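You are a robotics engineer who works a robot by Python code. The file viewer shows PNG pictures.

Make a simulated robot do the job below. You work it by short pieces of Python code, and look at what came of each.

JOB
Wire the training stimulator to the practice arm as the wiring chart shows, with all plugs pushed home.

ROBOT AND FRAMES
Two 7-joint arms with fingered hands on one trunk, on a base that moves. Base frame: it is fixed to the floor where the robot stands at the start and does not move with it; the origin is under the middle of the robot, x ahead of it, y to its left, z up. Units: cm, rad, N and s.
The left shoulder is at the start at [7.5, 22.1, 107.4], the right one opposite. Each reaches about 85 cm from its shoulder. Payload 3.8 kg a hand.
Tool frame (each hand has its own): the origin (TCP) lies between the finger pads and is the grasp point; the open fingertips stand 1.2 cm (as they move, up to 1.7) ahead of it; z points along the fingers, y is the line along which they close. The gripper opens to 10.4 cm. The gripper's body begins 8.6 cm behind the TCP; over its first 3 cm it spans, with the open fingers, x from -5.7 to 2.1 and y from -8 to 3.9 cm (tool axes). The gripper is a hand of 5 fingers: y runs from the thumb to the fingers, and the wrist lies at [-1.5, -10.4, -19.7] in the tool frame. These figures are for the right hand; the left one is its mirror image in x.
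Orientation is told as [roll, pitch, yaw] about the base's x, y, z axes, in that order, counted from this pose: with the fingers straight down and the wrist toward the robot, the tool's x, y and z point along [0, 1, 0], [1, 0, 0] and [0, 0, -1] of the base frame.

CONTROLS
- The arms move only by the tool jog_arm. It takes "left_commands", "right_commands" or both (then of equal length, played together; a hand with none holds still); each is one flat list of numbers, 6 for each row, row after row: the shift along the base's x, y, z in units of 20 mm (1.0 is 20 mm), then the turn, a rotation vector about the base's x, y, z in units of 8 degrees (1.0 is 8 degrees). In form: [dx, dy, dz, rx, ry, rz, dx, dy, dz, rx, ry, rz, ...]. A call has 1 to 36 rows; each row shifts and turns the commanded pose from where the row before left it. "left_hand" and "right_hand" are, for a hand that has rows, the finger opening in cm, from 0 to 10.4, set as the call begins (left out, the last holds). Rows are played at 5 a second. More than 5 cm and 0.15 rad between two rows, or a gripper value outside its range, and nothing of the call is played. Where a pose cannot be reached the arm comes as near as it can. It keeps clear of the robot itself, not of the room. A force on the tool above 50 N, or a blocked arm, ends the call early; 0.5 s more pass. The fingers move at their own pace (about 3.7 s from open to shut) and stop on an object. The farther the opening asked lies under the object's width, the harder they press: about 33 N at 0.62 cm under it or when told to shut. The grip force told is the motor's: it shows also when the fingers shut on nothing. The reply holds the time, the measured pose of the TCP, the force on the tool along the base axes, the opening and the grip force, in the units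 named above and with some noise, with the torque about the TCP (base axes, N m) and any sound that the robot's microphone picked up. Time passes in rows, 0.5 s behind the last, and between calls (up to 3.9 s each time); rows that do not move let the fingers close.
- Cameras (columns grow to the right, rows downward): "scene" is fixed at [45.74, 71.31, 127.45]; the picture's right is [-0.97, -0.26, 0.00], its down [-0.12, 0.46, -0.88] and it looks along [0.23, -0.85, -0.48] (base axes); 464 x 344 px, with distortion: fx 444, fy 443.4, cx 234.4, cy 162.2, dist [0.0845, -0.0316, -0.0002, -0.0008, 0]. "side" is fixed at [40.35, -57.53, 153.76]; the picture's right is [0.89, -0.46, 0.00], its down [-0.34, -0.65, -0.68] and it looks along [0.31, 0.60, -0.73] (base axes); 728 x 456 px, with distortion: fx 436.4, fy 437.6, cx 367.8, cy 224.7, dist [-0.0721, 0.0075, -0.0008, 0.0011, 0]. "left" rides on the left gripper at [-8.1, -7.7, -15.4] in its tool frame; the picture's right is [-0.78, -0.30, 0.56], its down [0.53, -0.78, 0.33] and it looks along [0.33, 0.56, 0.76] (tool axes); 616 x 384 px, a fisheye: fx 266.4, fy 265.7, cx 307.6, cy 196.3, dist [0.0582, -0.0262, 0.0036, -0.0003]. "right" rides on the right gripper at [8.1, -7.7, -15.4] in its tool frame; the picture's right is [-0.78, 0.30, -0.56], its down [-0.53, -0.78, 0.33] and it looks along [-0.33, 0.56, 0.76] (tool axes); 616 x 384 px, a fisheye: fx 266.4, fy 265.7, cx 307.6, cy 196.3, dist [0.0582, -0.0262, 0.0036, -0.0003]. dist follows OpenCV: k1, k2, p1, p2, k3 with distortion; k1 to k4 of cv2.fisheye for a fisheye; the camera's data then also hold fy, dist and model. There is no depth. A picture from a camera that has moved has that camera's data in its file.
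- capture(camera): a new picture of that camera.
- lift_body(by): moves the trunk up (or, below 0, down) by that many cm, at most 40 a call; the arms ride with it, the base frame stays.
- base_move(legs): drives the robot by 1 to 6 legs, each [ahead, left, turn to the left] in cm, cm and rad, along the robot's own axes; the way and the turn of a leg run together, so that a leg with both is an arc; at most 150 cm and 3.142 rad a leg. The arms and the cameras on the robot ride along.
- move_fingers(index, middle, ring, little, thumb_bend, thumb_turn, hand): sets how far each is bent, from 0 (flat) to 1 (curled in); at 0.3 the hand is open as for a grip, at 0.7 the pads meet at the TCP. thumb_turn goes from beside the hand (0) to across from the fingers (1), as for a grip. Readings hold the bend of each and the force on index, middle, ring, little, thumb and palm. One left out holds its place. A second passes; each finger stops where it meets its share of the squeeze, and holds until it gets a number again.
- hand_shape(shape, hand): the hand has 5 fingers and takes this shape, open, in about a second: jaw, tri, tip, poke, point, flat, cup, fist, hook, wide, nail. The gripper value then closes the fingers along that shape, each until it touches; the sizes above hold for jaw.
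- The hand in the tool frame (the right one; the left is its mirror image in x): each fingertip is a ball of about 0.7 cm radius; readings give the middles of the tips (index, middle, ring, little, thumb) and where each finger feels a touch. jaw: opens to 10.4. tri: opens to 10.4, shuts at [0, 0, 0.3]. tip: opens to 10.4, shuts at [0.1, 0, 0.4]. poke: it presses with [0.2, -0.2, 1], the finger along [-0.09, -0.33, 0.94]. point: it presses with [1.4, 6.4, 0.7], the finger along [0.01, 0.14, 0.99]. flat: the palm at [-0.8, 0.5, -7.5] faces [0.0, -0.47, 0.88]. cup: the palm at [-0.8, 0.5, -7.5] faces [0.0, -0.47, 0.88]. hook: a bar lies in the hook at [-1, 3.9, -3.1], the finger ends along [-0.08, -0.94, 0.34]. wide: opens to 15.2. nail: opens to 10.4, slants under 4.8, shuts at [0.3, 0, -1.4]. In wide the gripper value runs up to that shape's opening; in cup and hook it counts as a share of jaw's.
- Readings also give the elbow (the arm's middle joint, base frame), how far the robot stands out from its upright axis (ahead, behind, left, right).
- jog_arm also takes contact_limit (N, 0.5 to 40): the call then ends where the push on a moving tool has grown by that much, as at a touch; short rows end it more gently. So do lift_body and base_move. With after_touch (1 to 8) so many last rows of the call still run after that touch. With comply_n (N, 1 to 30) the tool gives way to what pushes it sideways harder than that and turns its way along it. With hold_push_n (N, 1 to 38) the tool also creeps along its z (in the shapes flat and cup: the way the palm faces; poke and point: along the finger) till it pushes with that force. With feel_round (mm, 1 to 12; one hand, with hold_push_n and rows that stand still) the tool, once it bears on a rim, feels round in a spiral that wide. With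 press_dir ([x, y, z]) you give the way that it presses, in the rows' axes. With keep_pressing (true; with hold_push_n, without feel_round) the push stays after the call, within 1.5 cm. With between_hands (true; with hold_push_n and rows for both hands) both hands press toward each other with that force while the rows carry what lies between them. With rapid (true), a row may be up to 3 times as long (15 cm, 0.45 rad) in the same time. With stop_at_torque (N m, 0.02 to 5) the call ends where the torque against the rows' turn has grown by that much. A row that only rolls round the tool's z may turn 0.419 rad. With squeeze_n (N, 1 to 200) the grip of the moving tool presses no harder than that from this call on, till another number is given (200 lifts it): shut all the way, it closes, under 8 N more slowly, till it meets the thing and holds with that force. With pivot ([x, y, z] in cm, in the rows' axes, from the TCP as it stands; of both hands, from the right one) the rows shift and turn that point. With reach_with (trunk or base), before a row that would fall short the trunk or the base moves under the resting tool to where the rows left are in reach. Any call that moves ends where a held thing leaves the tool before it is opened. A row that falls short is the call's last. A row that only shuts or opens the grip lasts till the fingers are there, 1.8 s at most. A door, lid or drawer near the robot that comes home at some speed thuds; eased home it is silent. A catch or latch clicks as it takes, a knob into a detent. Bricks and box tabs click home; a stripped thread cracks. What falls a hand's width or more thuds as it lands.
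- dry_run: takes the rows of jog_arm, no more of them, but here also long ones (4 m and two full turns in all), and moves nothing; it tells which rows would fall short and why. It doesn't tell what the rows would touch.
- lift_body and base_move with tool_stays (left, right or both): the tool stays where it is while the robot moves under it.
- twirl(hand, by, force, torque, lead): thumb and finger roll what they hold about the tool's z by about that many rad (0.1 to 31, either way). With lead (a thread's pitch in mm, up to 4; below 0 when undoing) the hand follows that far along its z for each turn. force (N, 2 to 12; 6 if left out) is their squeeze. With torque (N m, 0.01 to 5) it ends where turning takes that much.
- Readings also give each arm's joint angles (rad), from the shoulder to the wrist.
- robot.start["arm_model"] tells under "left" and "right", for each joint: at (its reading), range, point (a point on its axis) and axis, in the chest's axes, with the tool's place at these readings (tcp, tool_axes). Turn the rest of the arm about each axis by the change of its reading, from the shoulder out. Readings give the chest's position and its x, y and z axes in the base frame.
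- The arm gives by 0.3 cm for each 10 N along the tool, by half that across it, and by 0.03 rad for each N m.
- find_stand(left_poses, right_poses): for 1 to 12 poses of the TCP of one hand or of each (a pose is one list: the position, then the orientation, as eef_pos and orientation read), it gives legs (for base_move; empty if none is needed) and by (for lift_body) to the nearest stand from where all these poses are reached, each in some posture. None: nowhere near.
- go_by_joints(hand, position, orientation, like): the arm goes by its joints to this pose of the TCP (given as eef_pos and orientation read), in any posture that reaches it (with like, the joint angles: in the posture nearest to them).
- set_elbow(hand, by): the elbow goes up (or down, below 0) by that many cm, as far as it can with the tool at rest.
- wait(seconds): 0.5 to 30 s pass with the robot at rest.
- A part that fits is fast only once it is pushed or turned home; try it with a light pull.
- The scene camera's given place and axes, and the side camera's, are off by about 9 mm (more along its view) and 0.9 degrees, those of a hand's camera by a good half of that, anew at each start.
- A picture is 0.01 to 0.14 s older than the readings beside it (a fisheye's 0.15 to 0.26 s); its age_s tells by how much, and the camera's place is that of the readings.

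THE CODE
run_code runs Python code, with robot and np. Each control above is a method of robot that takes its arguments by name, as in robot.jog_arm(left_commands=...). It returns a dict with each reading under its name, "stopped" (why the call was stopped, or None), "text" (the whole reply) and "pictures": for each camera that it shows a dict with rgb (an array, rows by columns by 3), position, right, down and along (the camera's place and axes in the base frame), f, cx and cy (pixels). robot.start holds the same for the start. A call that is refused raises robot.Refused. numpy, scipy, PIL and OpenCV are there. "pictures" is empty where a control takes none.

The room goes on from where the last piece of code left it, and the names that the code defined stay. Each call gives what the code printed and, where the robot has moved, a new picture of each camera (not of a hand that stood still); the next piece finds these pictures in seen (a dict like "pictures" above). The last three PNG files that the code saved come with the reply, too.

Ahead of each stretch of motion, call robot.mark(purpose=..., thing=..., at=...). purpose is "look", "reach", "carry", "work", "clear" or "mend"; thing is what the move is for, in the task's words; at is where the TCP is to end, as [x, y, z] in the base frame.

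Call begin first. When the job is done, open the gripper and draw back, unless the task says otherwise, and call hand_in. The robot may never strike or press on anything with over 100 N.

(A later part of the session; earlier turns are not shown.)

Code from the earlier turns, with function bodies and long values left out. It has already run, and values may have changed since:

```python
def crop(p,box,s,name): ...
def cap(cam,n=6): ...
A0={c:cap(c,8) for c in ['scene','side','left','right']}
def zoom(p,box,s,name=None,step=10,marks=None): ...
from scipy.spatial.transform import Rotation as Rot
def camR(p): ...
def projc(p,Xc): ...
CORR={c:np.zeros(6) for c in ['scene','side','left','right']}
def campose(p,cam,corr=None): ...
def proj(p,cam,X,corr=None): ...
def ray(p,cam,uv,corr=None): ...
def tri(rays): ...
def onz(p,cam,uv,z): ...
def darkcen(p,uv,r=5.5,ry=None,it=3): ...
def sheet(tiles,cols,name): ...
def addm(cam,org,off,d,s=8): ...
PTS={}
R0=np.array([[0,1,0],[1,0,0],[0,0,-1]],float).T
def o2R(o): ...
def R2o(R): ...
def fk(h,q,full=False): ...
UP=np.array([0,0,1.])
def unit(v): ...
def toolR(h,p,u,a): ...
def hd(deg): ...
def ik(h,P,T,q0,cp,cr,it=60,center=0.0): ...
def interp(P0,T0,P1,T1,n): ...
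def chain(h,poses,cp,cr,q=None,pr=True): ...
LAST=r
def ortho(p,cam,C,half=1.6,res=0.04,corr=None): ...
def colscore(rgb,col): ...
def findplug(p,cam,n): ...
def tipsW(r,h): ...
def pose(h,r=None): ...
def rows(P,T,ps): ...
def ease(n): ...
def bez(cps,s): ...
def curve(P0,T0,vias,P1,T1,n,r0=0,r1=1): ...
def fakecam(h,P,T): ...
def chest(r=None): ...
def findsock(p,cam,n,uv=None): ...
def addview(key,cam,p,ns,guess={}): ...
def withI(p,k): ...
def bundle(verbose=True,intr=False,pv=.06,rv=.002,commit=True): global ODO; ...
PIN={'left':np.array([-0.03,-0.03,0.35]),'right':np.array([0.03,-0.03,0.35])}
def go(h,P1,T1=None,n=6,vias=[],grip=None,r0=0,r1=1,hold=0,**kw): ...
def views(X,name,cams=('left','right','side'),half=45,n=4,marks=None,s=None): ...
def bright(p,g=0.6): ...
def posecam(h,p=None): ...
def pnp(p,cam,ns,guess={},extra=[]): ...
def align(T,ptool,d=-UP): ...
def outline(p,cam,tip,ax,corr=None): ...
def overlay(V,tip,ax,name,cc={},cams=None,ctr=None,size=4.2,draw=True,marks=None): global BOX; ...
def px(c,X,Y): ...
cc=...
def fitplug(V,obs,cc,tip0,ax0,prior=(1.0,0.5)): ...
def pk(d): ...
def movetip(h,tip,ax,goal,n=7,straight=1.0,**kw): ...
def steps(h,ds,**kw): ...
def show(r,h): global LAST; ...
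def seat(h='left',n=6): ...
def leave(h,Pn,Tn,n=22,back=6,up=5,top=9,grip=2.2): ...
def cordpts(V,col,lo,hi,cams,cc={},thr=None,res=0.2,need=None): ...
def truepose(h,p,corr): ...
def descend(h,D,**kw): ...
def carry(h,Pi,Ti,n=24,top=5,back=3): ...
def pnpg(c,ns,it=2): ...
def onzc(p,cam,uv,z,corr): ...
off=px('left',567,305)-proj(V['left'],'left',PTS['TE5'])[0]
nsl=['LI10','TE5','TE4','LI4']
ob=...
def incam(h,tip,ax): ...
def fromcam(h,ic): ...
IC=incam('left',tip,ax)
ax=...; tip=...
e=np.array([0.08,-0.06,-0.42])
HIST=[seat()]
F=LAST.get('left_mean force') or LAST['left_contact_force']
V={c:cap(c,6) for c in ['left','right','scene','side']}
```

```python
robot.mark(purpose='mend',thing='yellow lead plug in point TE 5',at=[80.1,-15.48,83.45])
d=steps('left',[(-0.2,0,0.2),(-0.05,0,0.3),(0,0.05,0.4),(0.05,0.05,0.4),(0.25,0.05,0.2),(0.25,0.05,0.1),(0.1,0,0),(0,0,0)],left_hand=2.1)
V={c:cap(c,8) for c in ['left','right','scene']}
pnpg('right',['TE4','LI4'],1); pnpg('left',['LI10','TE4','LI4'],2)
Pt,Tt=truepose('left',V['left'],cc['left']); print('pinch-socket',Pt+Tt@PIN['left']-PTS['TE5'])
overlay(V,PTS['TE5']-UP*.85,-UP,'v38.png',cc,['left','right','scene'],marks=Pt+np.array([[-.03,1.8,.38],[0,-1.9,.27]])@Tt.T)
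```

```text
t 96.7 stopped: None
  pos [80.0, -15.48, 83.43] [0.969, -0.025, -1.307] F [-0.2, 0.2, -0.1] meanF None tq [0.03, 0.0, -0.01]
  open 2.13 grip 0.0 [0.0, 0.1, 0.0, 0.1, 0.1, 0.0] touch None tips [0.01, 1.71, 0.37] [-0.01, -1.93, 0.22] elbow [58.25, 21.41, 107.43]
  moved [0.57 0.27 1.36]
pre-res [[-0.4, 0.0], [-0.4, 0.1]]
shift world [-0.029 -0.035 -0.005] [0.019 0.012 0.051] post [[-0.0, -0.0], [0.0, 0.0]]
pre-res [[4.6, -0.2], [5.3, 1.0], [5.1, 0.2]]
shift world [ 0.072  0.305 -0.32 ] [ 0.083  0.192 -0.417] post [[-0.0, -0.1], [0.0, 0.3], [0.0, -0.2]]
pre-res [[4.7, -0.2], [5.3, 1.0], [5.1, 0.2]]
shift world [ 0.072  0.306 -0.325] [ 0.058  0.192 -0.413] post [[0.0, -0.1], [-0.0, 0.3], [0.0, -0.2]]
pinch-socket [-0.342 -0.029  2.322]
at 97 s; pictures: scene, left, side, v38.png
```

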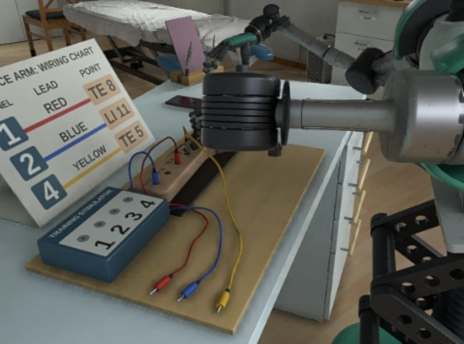

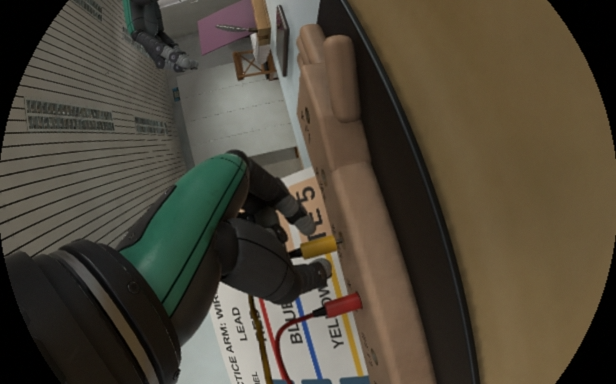

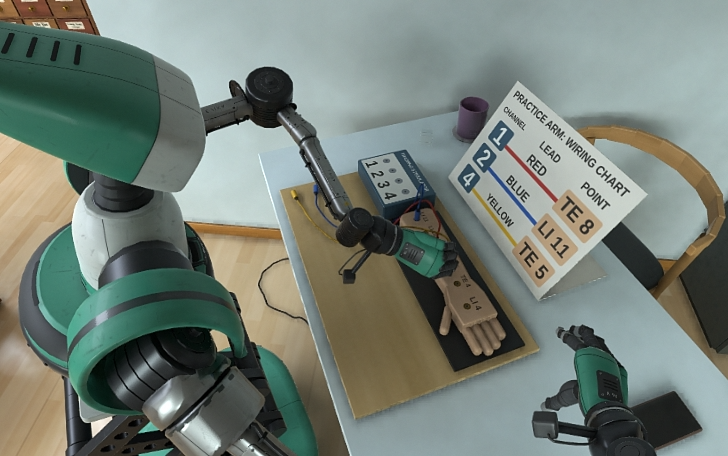

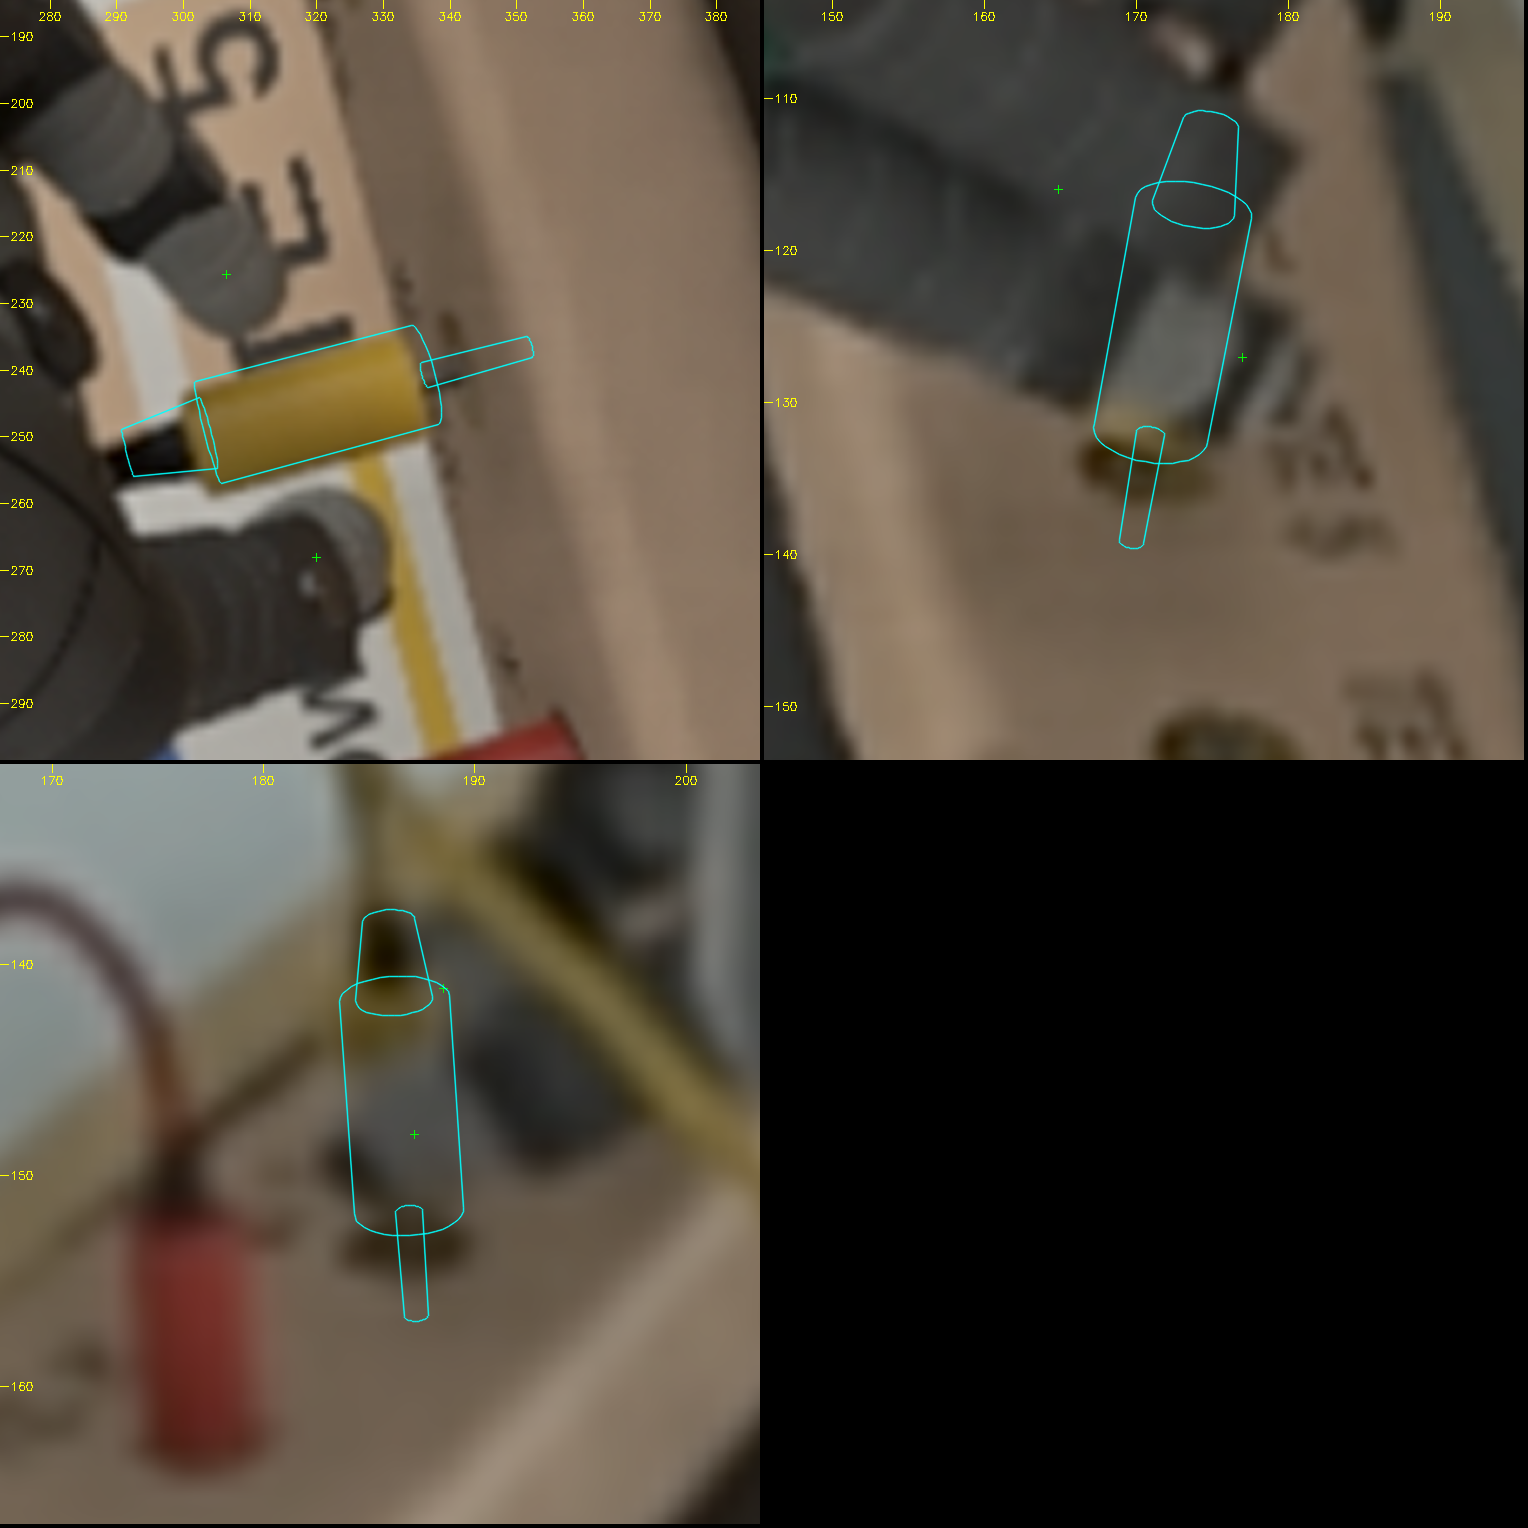

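```python
d=steps('left',[(0.2,0.04,0.05),(0.14,0.03,0.05)])
d=steps('left',[(0,0,0)]*6,left_hand=0,squeeze_n=20)
HIST=[seat()]; sheet(HIST,2,'v39.png')
```

```text
t 97.5 stopped: None
  pos [80.36, -15.48, 83.53] [0.969, -0.025, -1.307] F [0.2, -0.3, 0.3] meanF None tq [0.0, 0.0, 0.03]
  open 2.13 grip 0.0 [0.0, 0.1, 0.0, 0.0, 0.0, 0.1] touch None tips [0.01, 1.71, 0.37] [-0.01, -1.93, 0.22] elbow [58.25, 21.41, 107.43]
  moved [0.36 0.   0.1 ]
t 99.9 stopped: None
  pos [80.34, -15.48, 83.51] [0.969, -0.025, -1.307] F [-1.0, -0.8, -0.1] meanF [-0.14, 0.01, 0.2] tq [-0.02, 0.0, -0.02]
  open 0.75 grip 19.9 [18.0, 0.0, 0.0, 0.0, 18.2, 0.0] touch [[-0.03, 0.66, 0.39], None, None, None, [-0.06, -0.64, 0.23]] tips [-0.02, 1.04, 0.3] [0.0, -1.08, 0.21] elbow [58.25, 21.41, 107.43]
  moved [-0.02  0.   -0.02]
at 100 s; pictures: scene, left, side, v39.png
```

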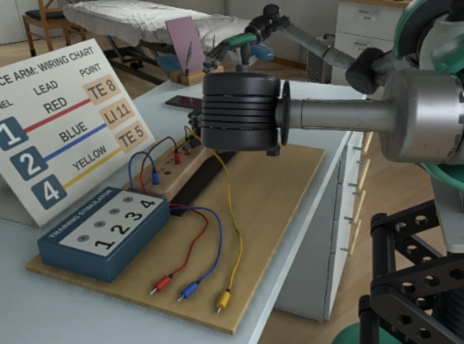

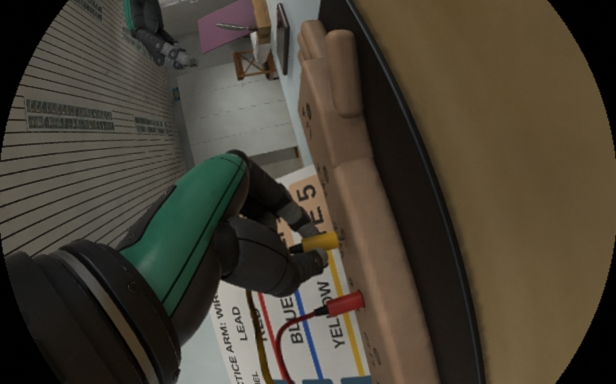

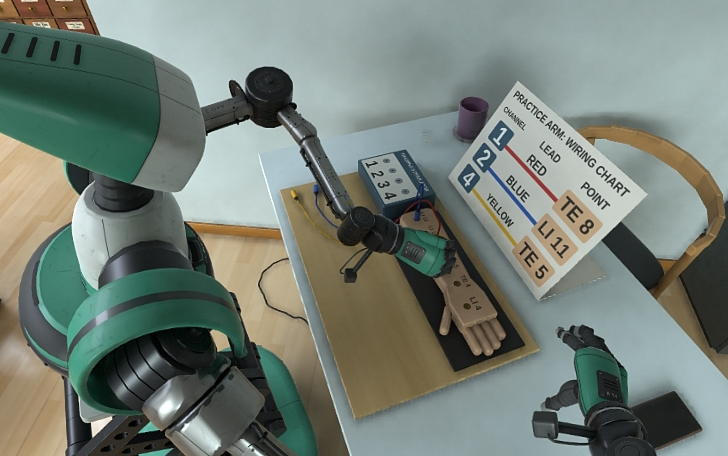

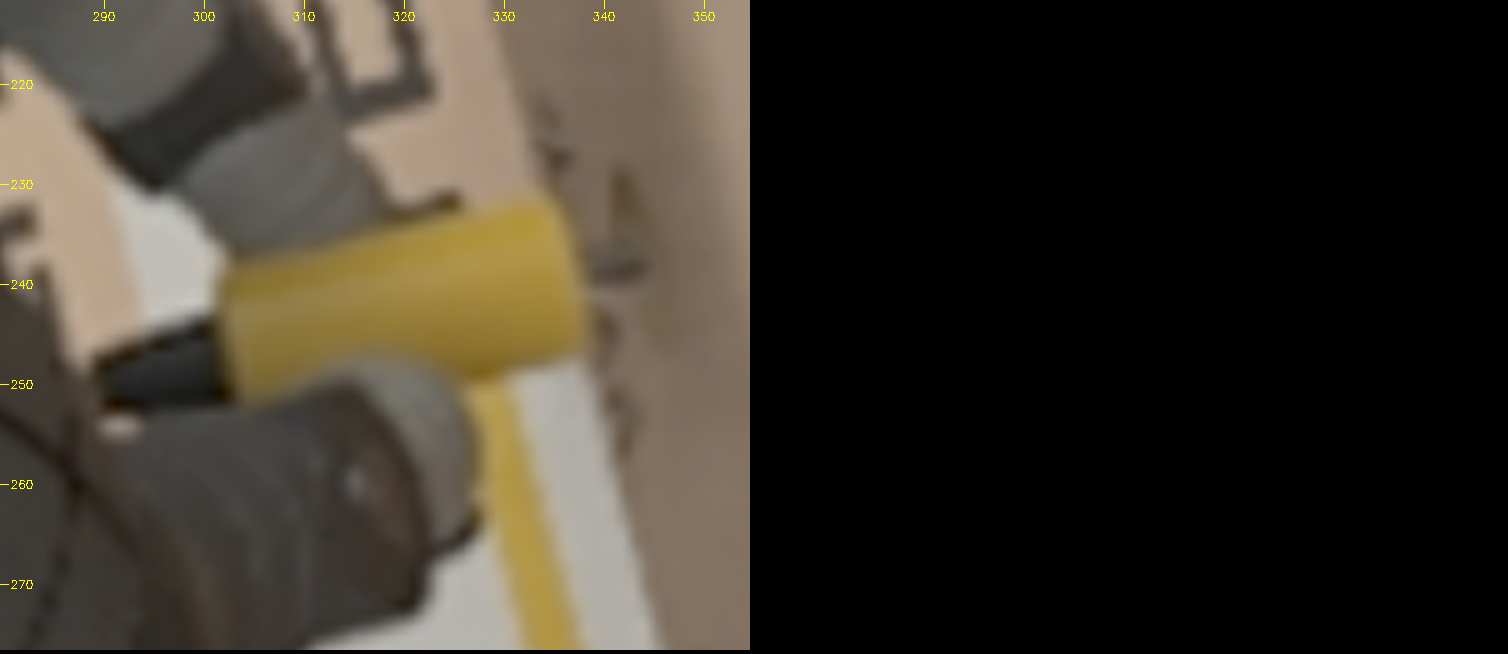

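```python
robot.mark(purpose='work',thing='yellow lead plug into point TE 5',at=(pose('left')[0]-UP*0.8).tolist())
d=steps('left',[(-0.1/8,0.03/8,-1.55/8)]*8+[(0,0,0)]*2,contact_limit=22)
HIST.append(seat()); sheet(HIST,2,'v40.png')
```

```text
t 102.2 stopped: None
  pos [80.21, -15.48, 82.88] [0.98, -0.032, -1.31] F [-1.0, 1.2, 16.9] meanF [-0.46, 0.81, 16.07] tq [-0.01, -0.07, -0.01]
  open 0.74 grip 20.2 [17.8, 0.0, 0.1, 0.1, 20.1, 0.0] touch [[-0.05, 0.7, 0.39], None, None, None, [0.27, -0.44, 0.21]] tips [-0.02, 1.04, 0.3] [0.28, -1.04, 0.22] elbow [58.06, 21.38, 106.94]
  moved [-0.13  0.   -0.63]
at 102 s; pictures: scene, left, side, v40.png
```

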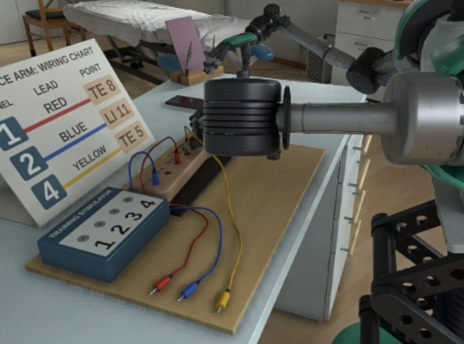

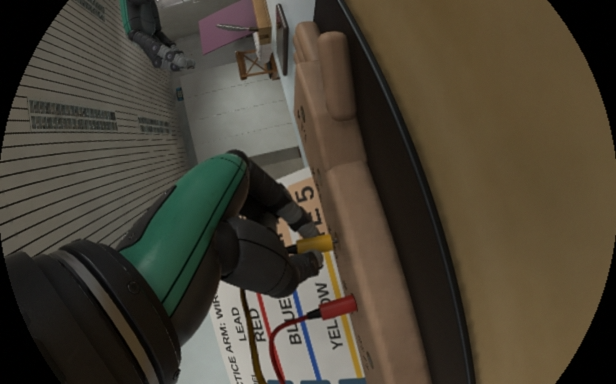

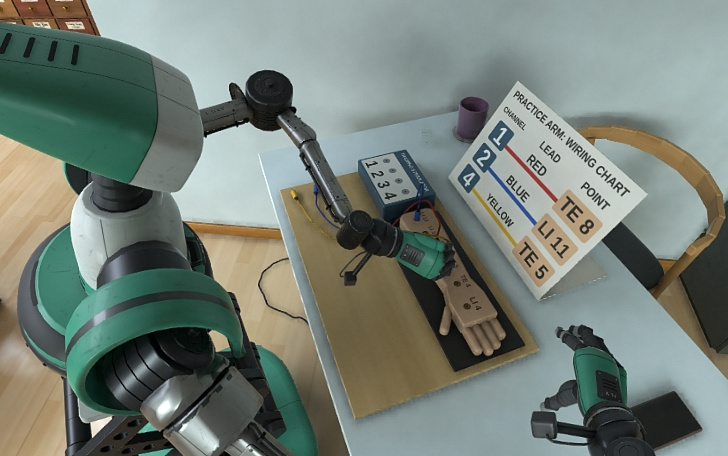

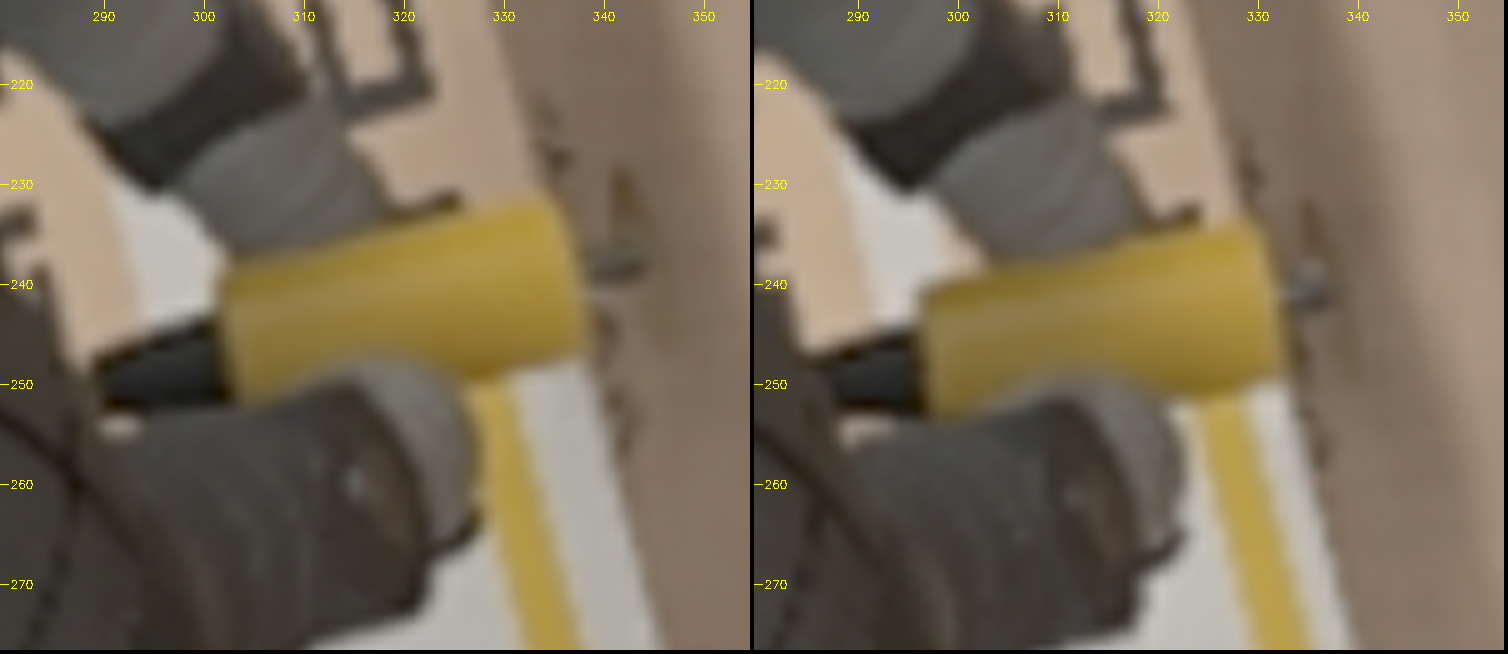

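```python
d=steps('left',[(-0.02,0.07,-0.03),(-0.02,0.06,-0.06),(-0.015,0.05,-0.1),(-0.01,0.03,-0.1),(0,0,-0.1)]+[(0,0,0)]*2,contact_limit=12)
HIST.append(seat()); sheet(HIST[-2:],2,'v41.png')
```

```text
t 103.8 stopped: None
  pos [80.12, -15.34, 82.64] [0.98, -0.032, -1.312] F [0.5, 0.5, 16.3] meanF [-0.69, 0.62, 15.84] tq [-0.02, -0.05, 0.01]
  open 0.69 grip 20.0 [18.4, 0.1, 0.0, 0.0, 19.5, 0.0] touch [[-0.11, 0.7, 0.35], None, None, None, [0.12, -0.56, 0.21]] tips [-0.02, 1.04, 0.3] [0.21, -0.98, 0.12] elbow [58.02, 21.48, 106.53]
 * heard: snap
  moved [-0.09  0.14 -0.24]
at 104 s; pictures: scene, left, side, v41.png
```

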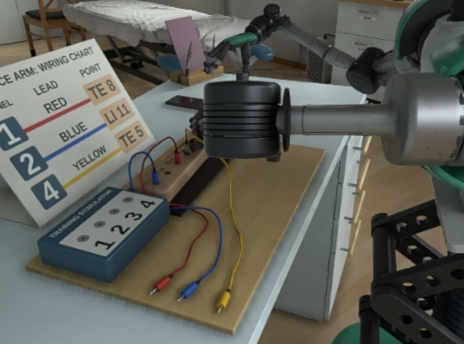

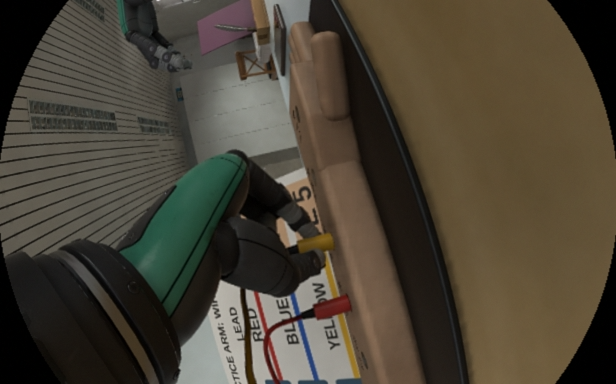

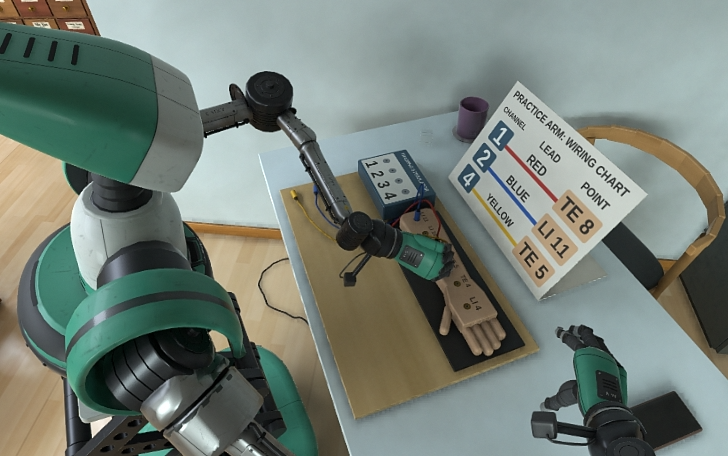

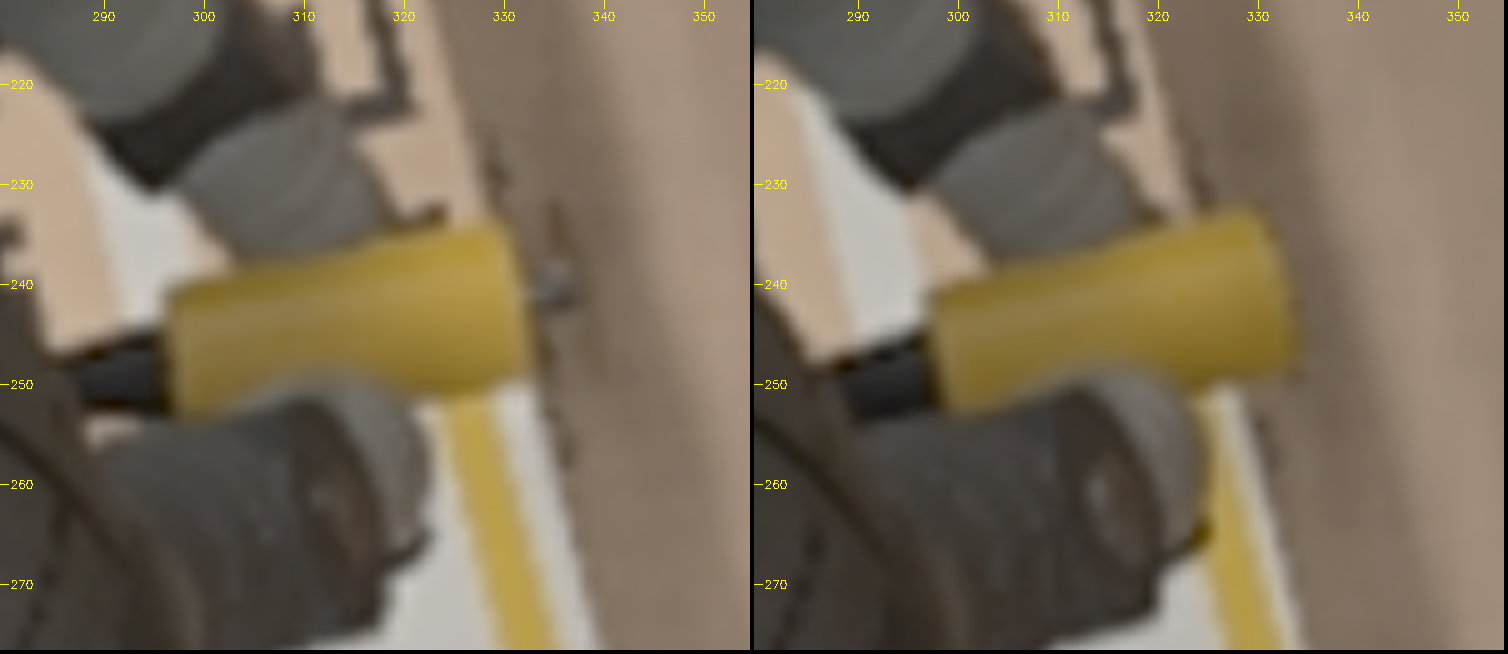

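```python
d=steps('left',[(0.025,-0.02,0.245)]*6+[(0,0,0)]*2)
HIST=[HIST[-1],seat()]
V={c:cap(c,8) for c in ['side','scene','right']}
sheet(HIST+[zoom(V['scene'],(140,255,245,325),7.2),zoom(V['side'],(280,170,360,240),9)],2,'v42.png')
```

```text
t 105.7 stopped: None
  pos [80.31, -15.24, 82.99] [0.968, -0.022, -1.309] F [-2.3, 0.5, 0.2] meanF [-1.73, 0.5, -0.2] tq [0.06, 0.06, -0.06]
  open 0.69 grip 19.4 [18.0, 0.0, 0.0, 0.0, 18.8, 0.0] touch [[-0.1, 0.66, 0.41], None, None, None, [-0.17, -0.6, 0.2]] tips [-0.02, 1.04, 0.3] [-0.22, -1.06, 0.33] elbow [58.24, 21.6, 107.19]
  moved [0.19 0.1  0.35]
at 106 s; pictures: scene, left, side, v42.png
```

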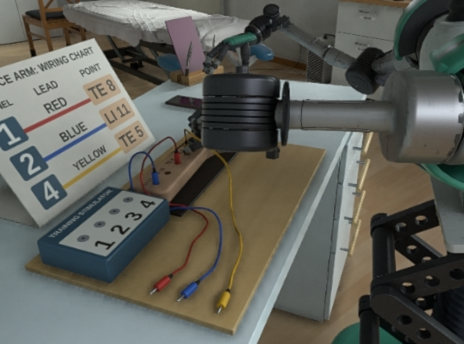

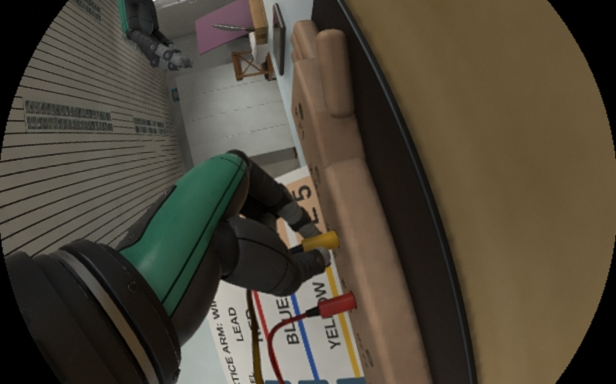

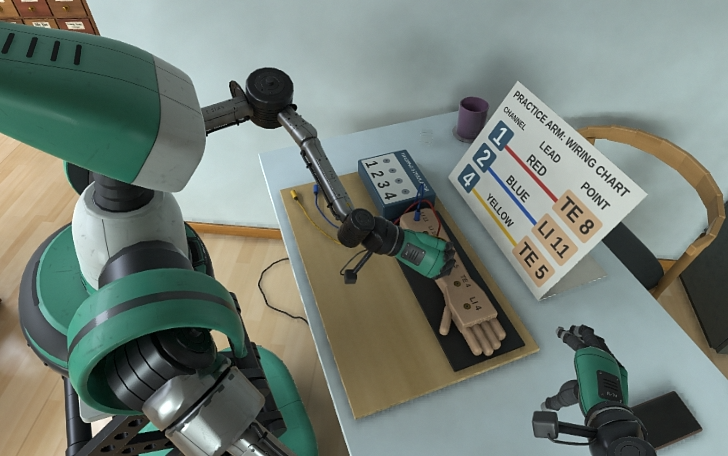

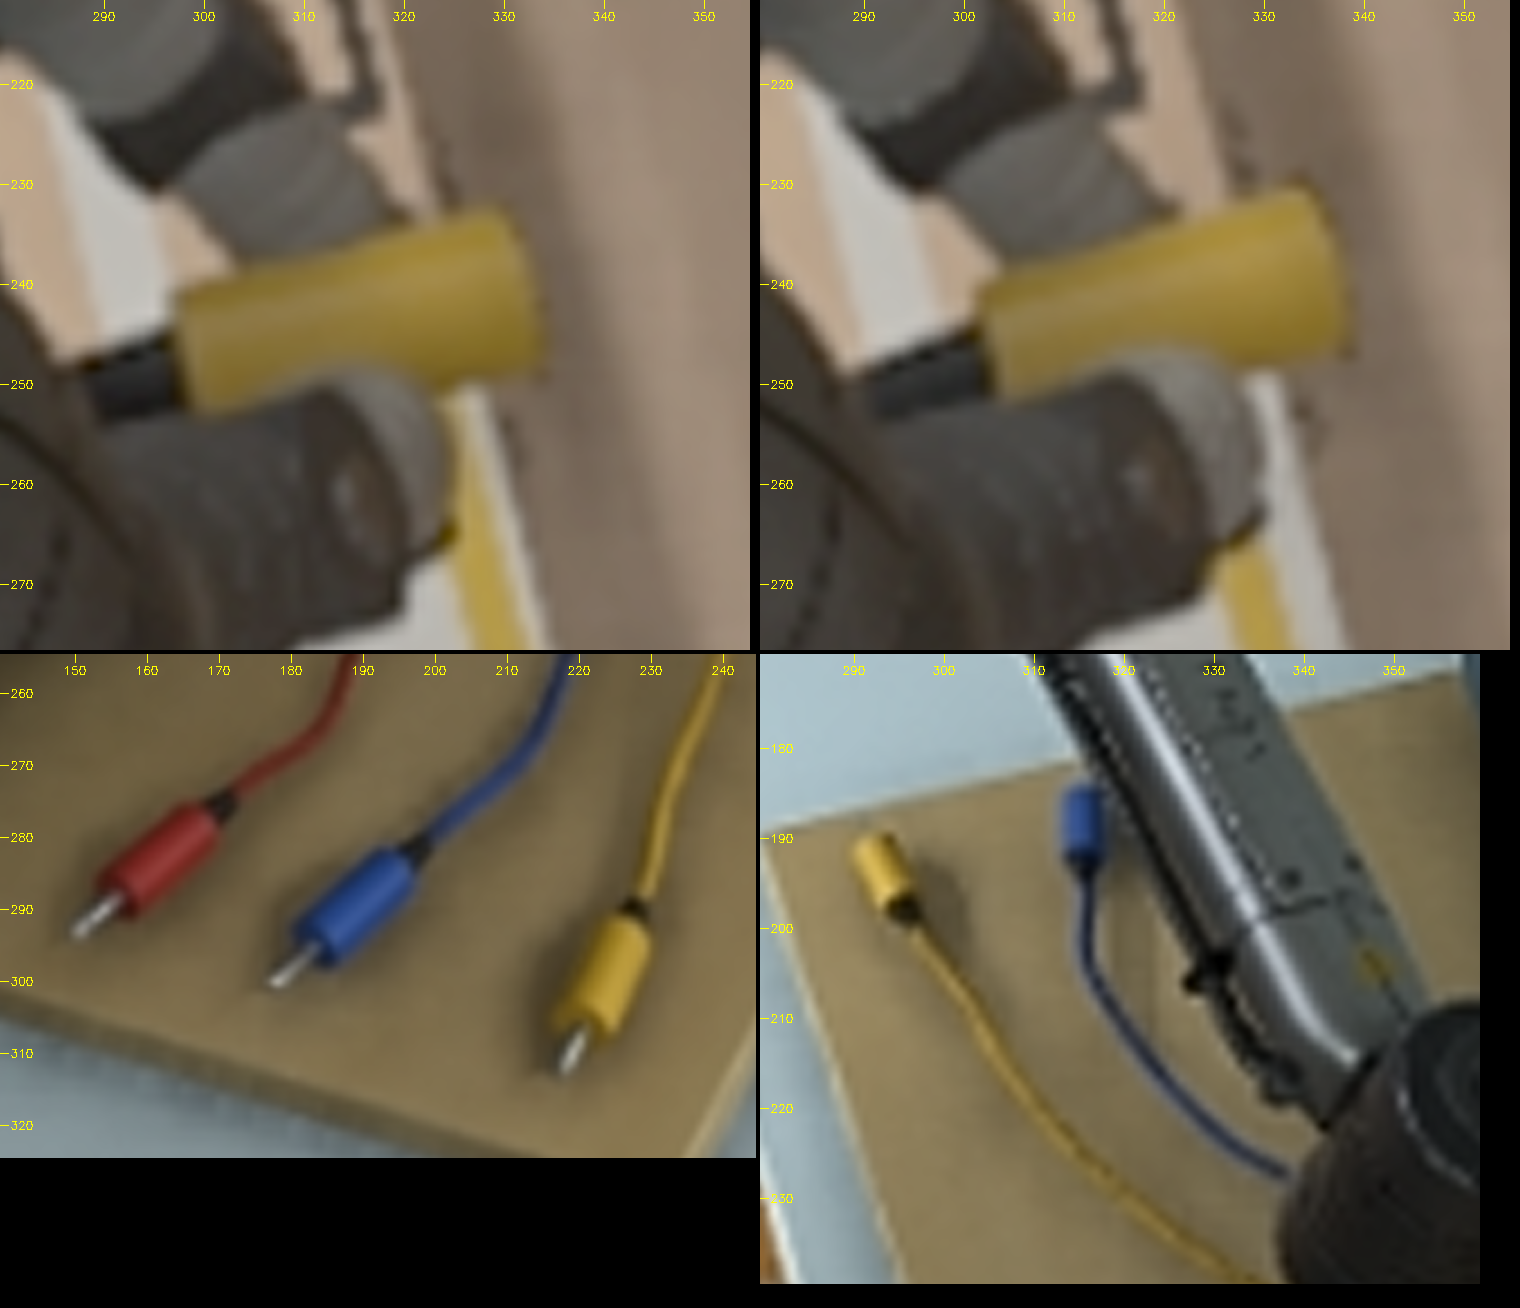

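```python
def spx(X,Y): return np.array([140+(X+.5)/7.2-.5,255+(Y-654+.5)/7.2-.5])
AX={}
for n,(t_,c_,b_) in dict(rL=((75,938),(159,860),(220,804)),bL=((271,986),(355,906),(415,848)),yL=((564,1073),(603,978),(635,908))).items():
    t3,c3,b3=[onz(V['scene'],'scene',spx(*u),77.42) for u in (t_,c_,b_)]
    PTS[n]=c3; PTS[n+'t']=t3; AX[n]=unit(t3-b3); print(n,c3,t3,np.degrees(np.arctan2(AX[n][1],AX[n][0])))
print('wall',onz(A0['side'],'side',(240,238),0),onz(A0['right'],'right',(30,134),0),'mug',onz(A0['side'],'side',(470,133),75.8))
Tlp=Rot.from_euler('yzx',[-10,-45,-20],degrees=True).as_matrix()@R0
Plp=np.array((67,52,102))-Tlp@[-8.1,-7.7,-15.4]
print(Plp,proj(fakecam('left',Plp,Tlp),'left',[PTS[n] for n in ['c1','c4','rL','bL','yL']]).round(0).tolist())
P0,T0=pose('left')
def leave2(h,vias,Pn,Tn,n):
    P0,T0=pose(h); b=-unit(T0[:,2]*[1,1,0])
    ps=[(P0,T0)]*3+[(P0+(b*.85+UP*.4)*d,T0) for d in (0.5,1.5,2.8)]
    cps=[ps[-1][0]]+list(vias)+[Pn]; ss=np.linspace(0,1,200); pp=np.array([bez(cps,s) for s in ss])
    L=np.concatenate([[0],np.cumsum(np.linalg.norm(np.diff(pp,axis=0),axis=1))]); L/=L[-1]
    w=np.minimum(1,np.minimum(np.arange(n)+3,n-np.arange(n))/4.0); sv=np.cumsum(w)/w.sum()
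    rv=Rot.from_matrix(Tn@T0.T).as_rotvec()
    ps+=[(bez(cps,np.interp(s,L,ss)),Rot.from_rotvec(rv*e).as_matrix()@T0) for s,e in zip(sv,ease(n))]
    return rows(P0,T0,ps),ps
lr,ps=leave2('left',[[62,-20,95],[62,-10,103],[72,25,102]],Plp-[0,10,0],Tlp,30)
for P_,T_ in ps[::3]: print(P_.round(0),(P_+T_@[-8.1,-7.7,-15.4]).round(0))
print(robot.dry_run(left_commands=lr)['text'])
cp,cr=chest()
chain('left',[('p%d'%i,)+ps[i] for i in (12,20,27,35)],cp,cr,LAST['left_joint angles'])
```

```text
rL [70.564 22.746 77.42 ] [71.355 25.339 77.42 ] 72.8851007050476
bL [65.88  23.005 77.42 ] [66.774 25.602 77.42 ] 71.21164218488019
yL [60.085 23.669 77.42 ] [60.116 26.329 77.42 ] 88.50232021846918
wall [47.052 88.912  0.   ] [66.702 78.341  0.   ] mug [118.548  26.583  75.8  ]
[79.981 45.837 89.527] [[406.0, 143.0], [438.0, 106.0], [502.0, 184.0], [536.0, 189.0], [578.0, 199.0]]
[ 80. -15.  83.] [ 62. -12.  85.]
[ 80. -15.  83.] [ 61. -12.  85.]
[ 76. -16.  85.] [ 58. -13.  87.]
[ 71. -16.  90.] [ 52. -14.  93.]
[ 67. -13.  95.] [ 49. -10. 100.]
[66. -6. 98.] [ 48.  -3. 104.]
[67.  2. 99.] [ 50.   4. 106.]
[69.  9. 99.] [ 52.  12. 108.]
[71. 16. 98.] [ 55.  20. 108.]
[74. 23. 97.] [ 58.  27. 108.]
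[76. 29. 94.] [ 62.  34. 106.]
[79. 35. 91.] [ 66.  41. 103.]
every row is in reach
left fingertips at the last pose, as now bent (base frame): [[80.7, 34.9, 89.7], [79.7, 39.1, 94.6], [80.7, 40.7, 94.7], [81.3, 41.8, 94.7], [79.1, 36.2, 89.0]]
   p12 [ 1.88  0.49 -1.59  2.3   0.6  -1.27  0.57] err 0.000 marg 0.21/0.21 elbow [ 56.  28. 109.]
   p20 [ 1.85  1.36 -1.37  2.44  1.29 -0.79  0.12] err 0.000 marg 0.07/0.05 elbow [ 38.  45. 108.]
   p27 [ 1.73  1.58 -1.39  1.97  2.18 -0.76 -0.75] err 0.000 marg 0.54/0.10 elbow [ 32.  46. 108.]
   p35 [ 1.44  1.3  -1.24  1.16  2.55 -1.12 -1.11] err 0.000 marg 0.31/0.31 elbow [ 39.  44. 104.]
at 106 s; pictures: scene, side
```

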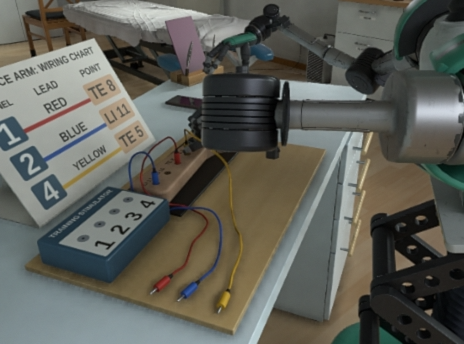

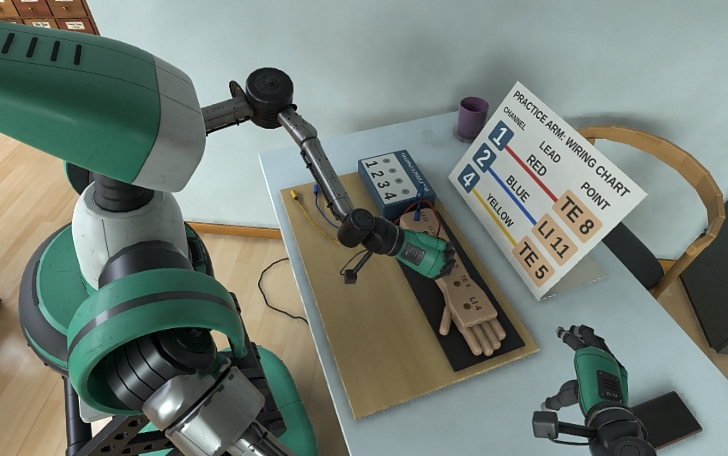

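```python
d=steps('left',[(-0.01,0,0.11)]*2+[(0,0,0)]*2); t1=seat()
F=LAST['left_mean force']
if F[2]<-1:
    lr,ps=leave2('left',[[61,-21,93],[62,-10,103],[72,25,102]],Plp-[0,10,0],Tlp,30)
    robot.mark(purpose='clear',thing='yellow lead plug in point TE 5',at=(Plp-[0,10,0]).tolist())
    r=robot.jog_arm(left_commands=lr,left_hand=2.3); show(r,'left')
    V={c:cap(c,4) for c in ['side','scene','right']}
    sheet([t1,zoom(V['right'],(40,40,220,200),4.2),zoom(V['side'],(280,140,480,300),3.8),zoom(V['scene'],(80,110,270,320),3.3)],2,'v43.png')
else: sheet([t1],1,'v43.png')
```

```text
t 106.7 stopped: None
  pos [80.3, -15.15, 83.09] [0.968, -0.02, -1.31] F [-2.6, 0.6, -0.1] meanF [-1.67, 1.05, -0.03] tq [0.09, 0.08, -0.01]
  open 0.69 grip 20.0 [17.0, 0.0, 0.0, 0.0, 18.7, 0.0] touch [[-0.04, 0.58, 0.45], None, None, None, [-0.46, -0.59, 0.3]] tips [-0.02, 1.04, 0.3] [-0.43, -1.13, 0.28] elbow [58.1, 21.35, 107.43]
  moved [-0.01  0.09  0.1 ]
at 107 s; pictures: scene, side, v43.png
```

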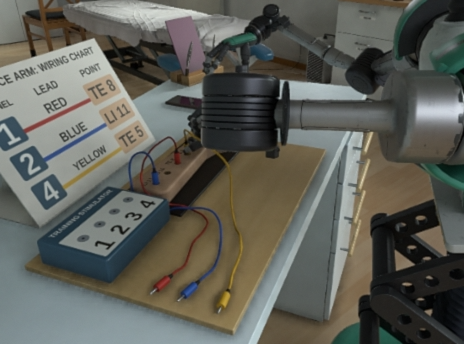

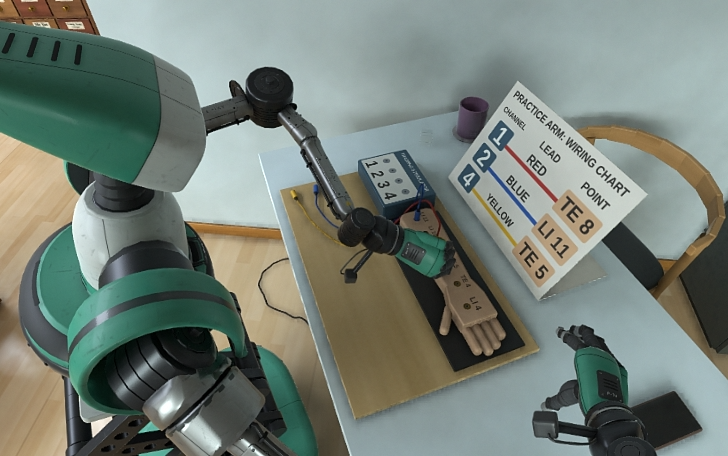

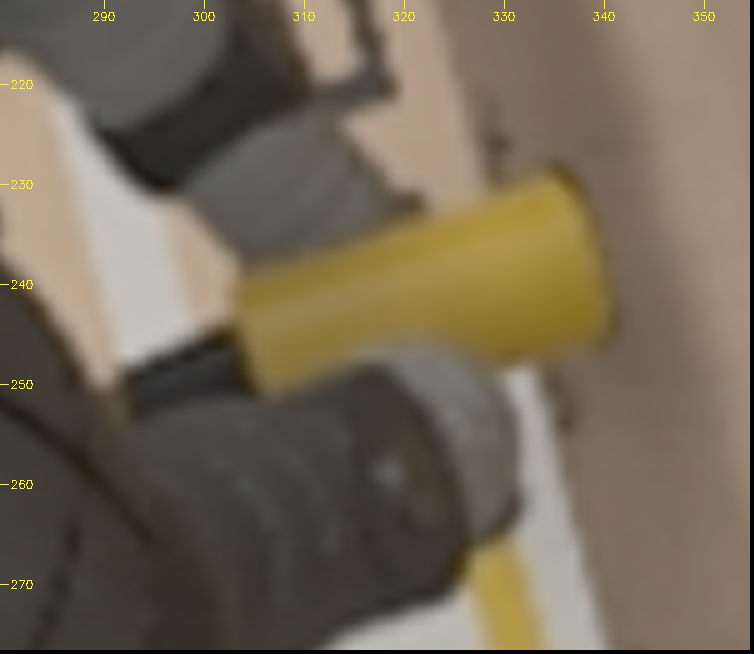

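```python
lr,ps=leave2('left',[[61,-21,93],[62,-10,103],[72,25,102]],Plp-[0,10,0],Tlp,30)
robot.mark(purpose='clear',thing='yellow lead plug in point TE 5',at=(Plp-[0,10,0]).tolist())
r=robot.jog_arm(left_commands=lr,left_hand=2.3); show(r,'left')
V={c:cap(c,4) for c in ['side','scene','right','left']}
sheet([zoom(V['right'],(40,40,220,200),4.2),zoom(V['side'],(280,140,480,300),3.8),zoom(V['scene'],(80,110,270,320),3.3),zoom(V['left'],(340,40,616,300),2.8)],2,'v44.png')
```

```text
t 115.2 stopped: None
  pos [79.96, 35.68, 89.71] [-0.274, -0.415, -0.702] F [0.5, -1.2, 0.1] meanF None tq [-0.02, 0.0, 0.0]
  open 2.37 grip 0.0 [0.0, 0.0, 0.0, 0.0, 0.0, 0.0] touch None tips [-0.07, 1.92, 0.45] [-0.04, -2.0, 0.23] elbow [39.68, 44.26, 106.78]
at 115 s; pictures: scene, left, side, v44.png
```

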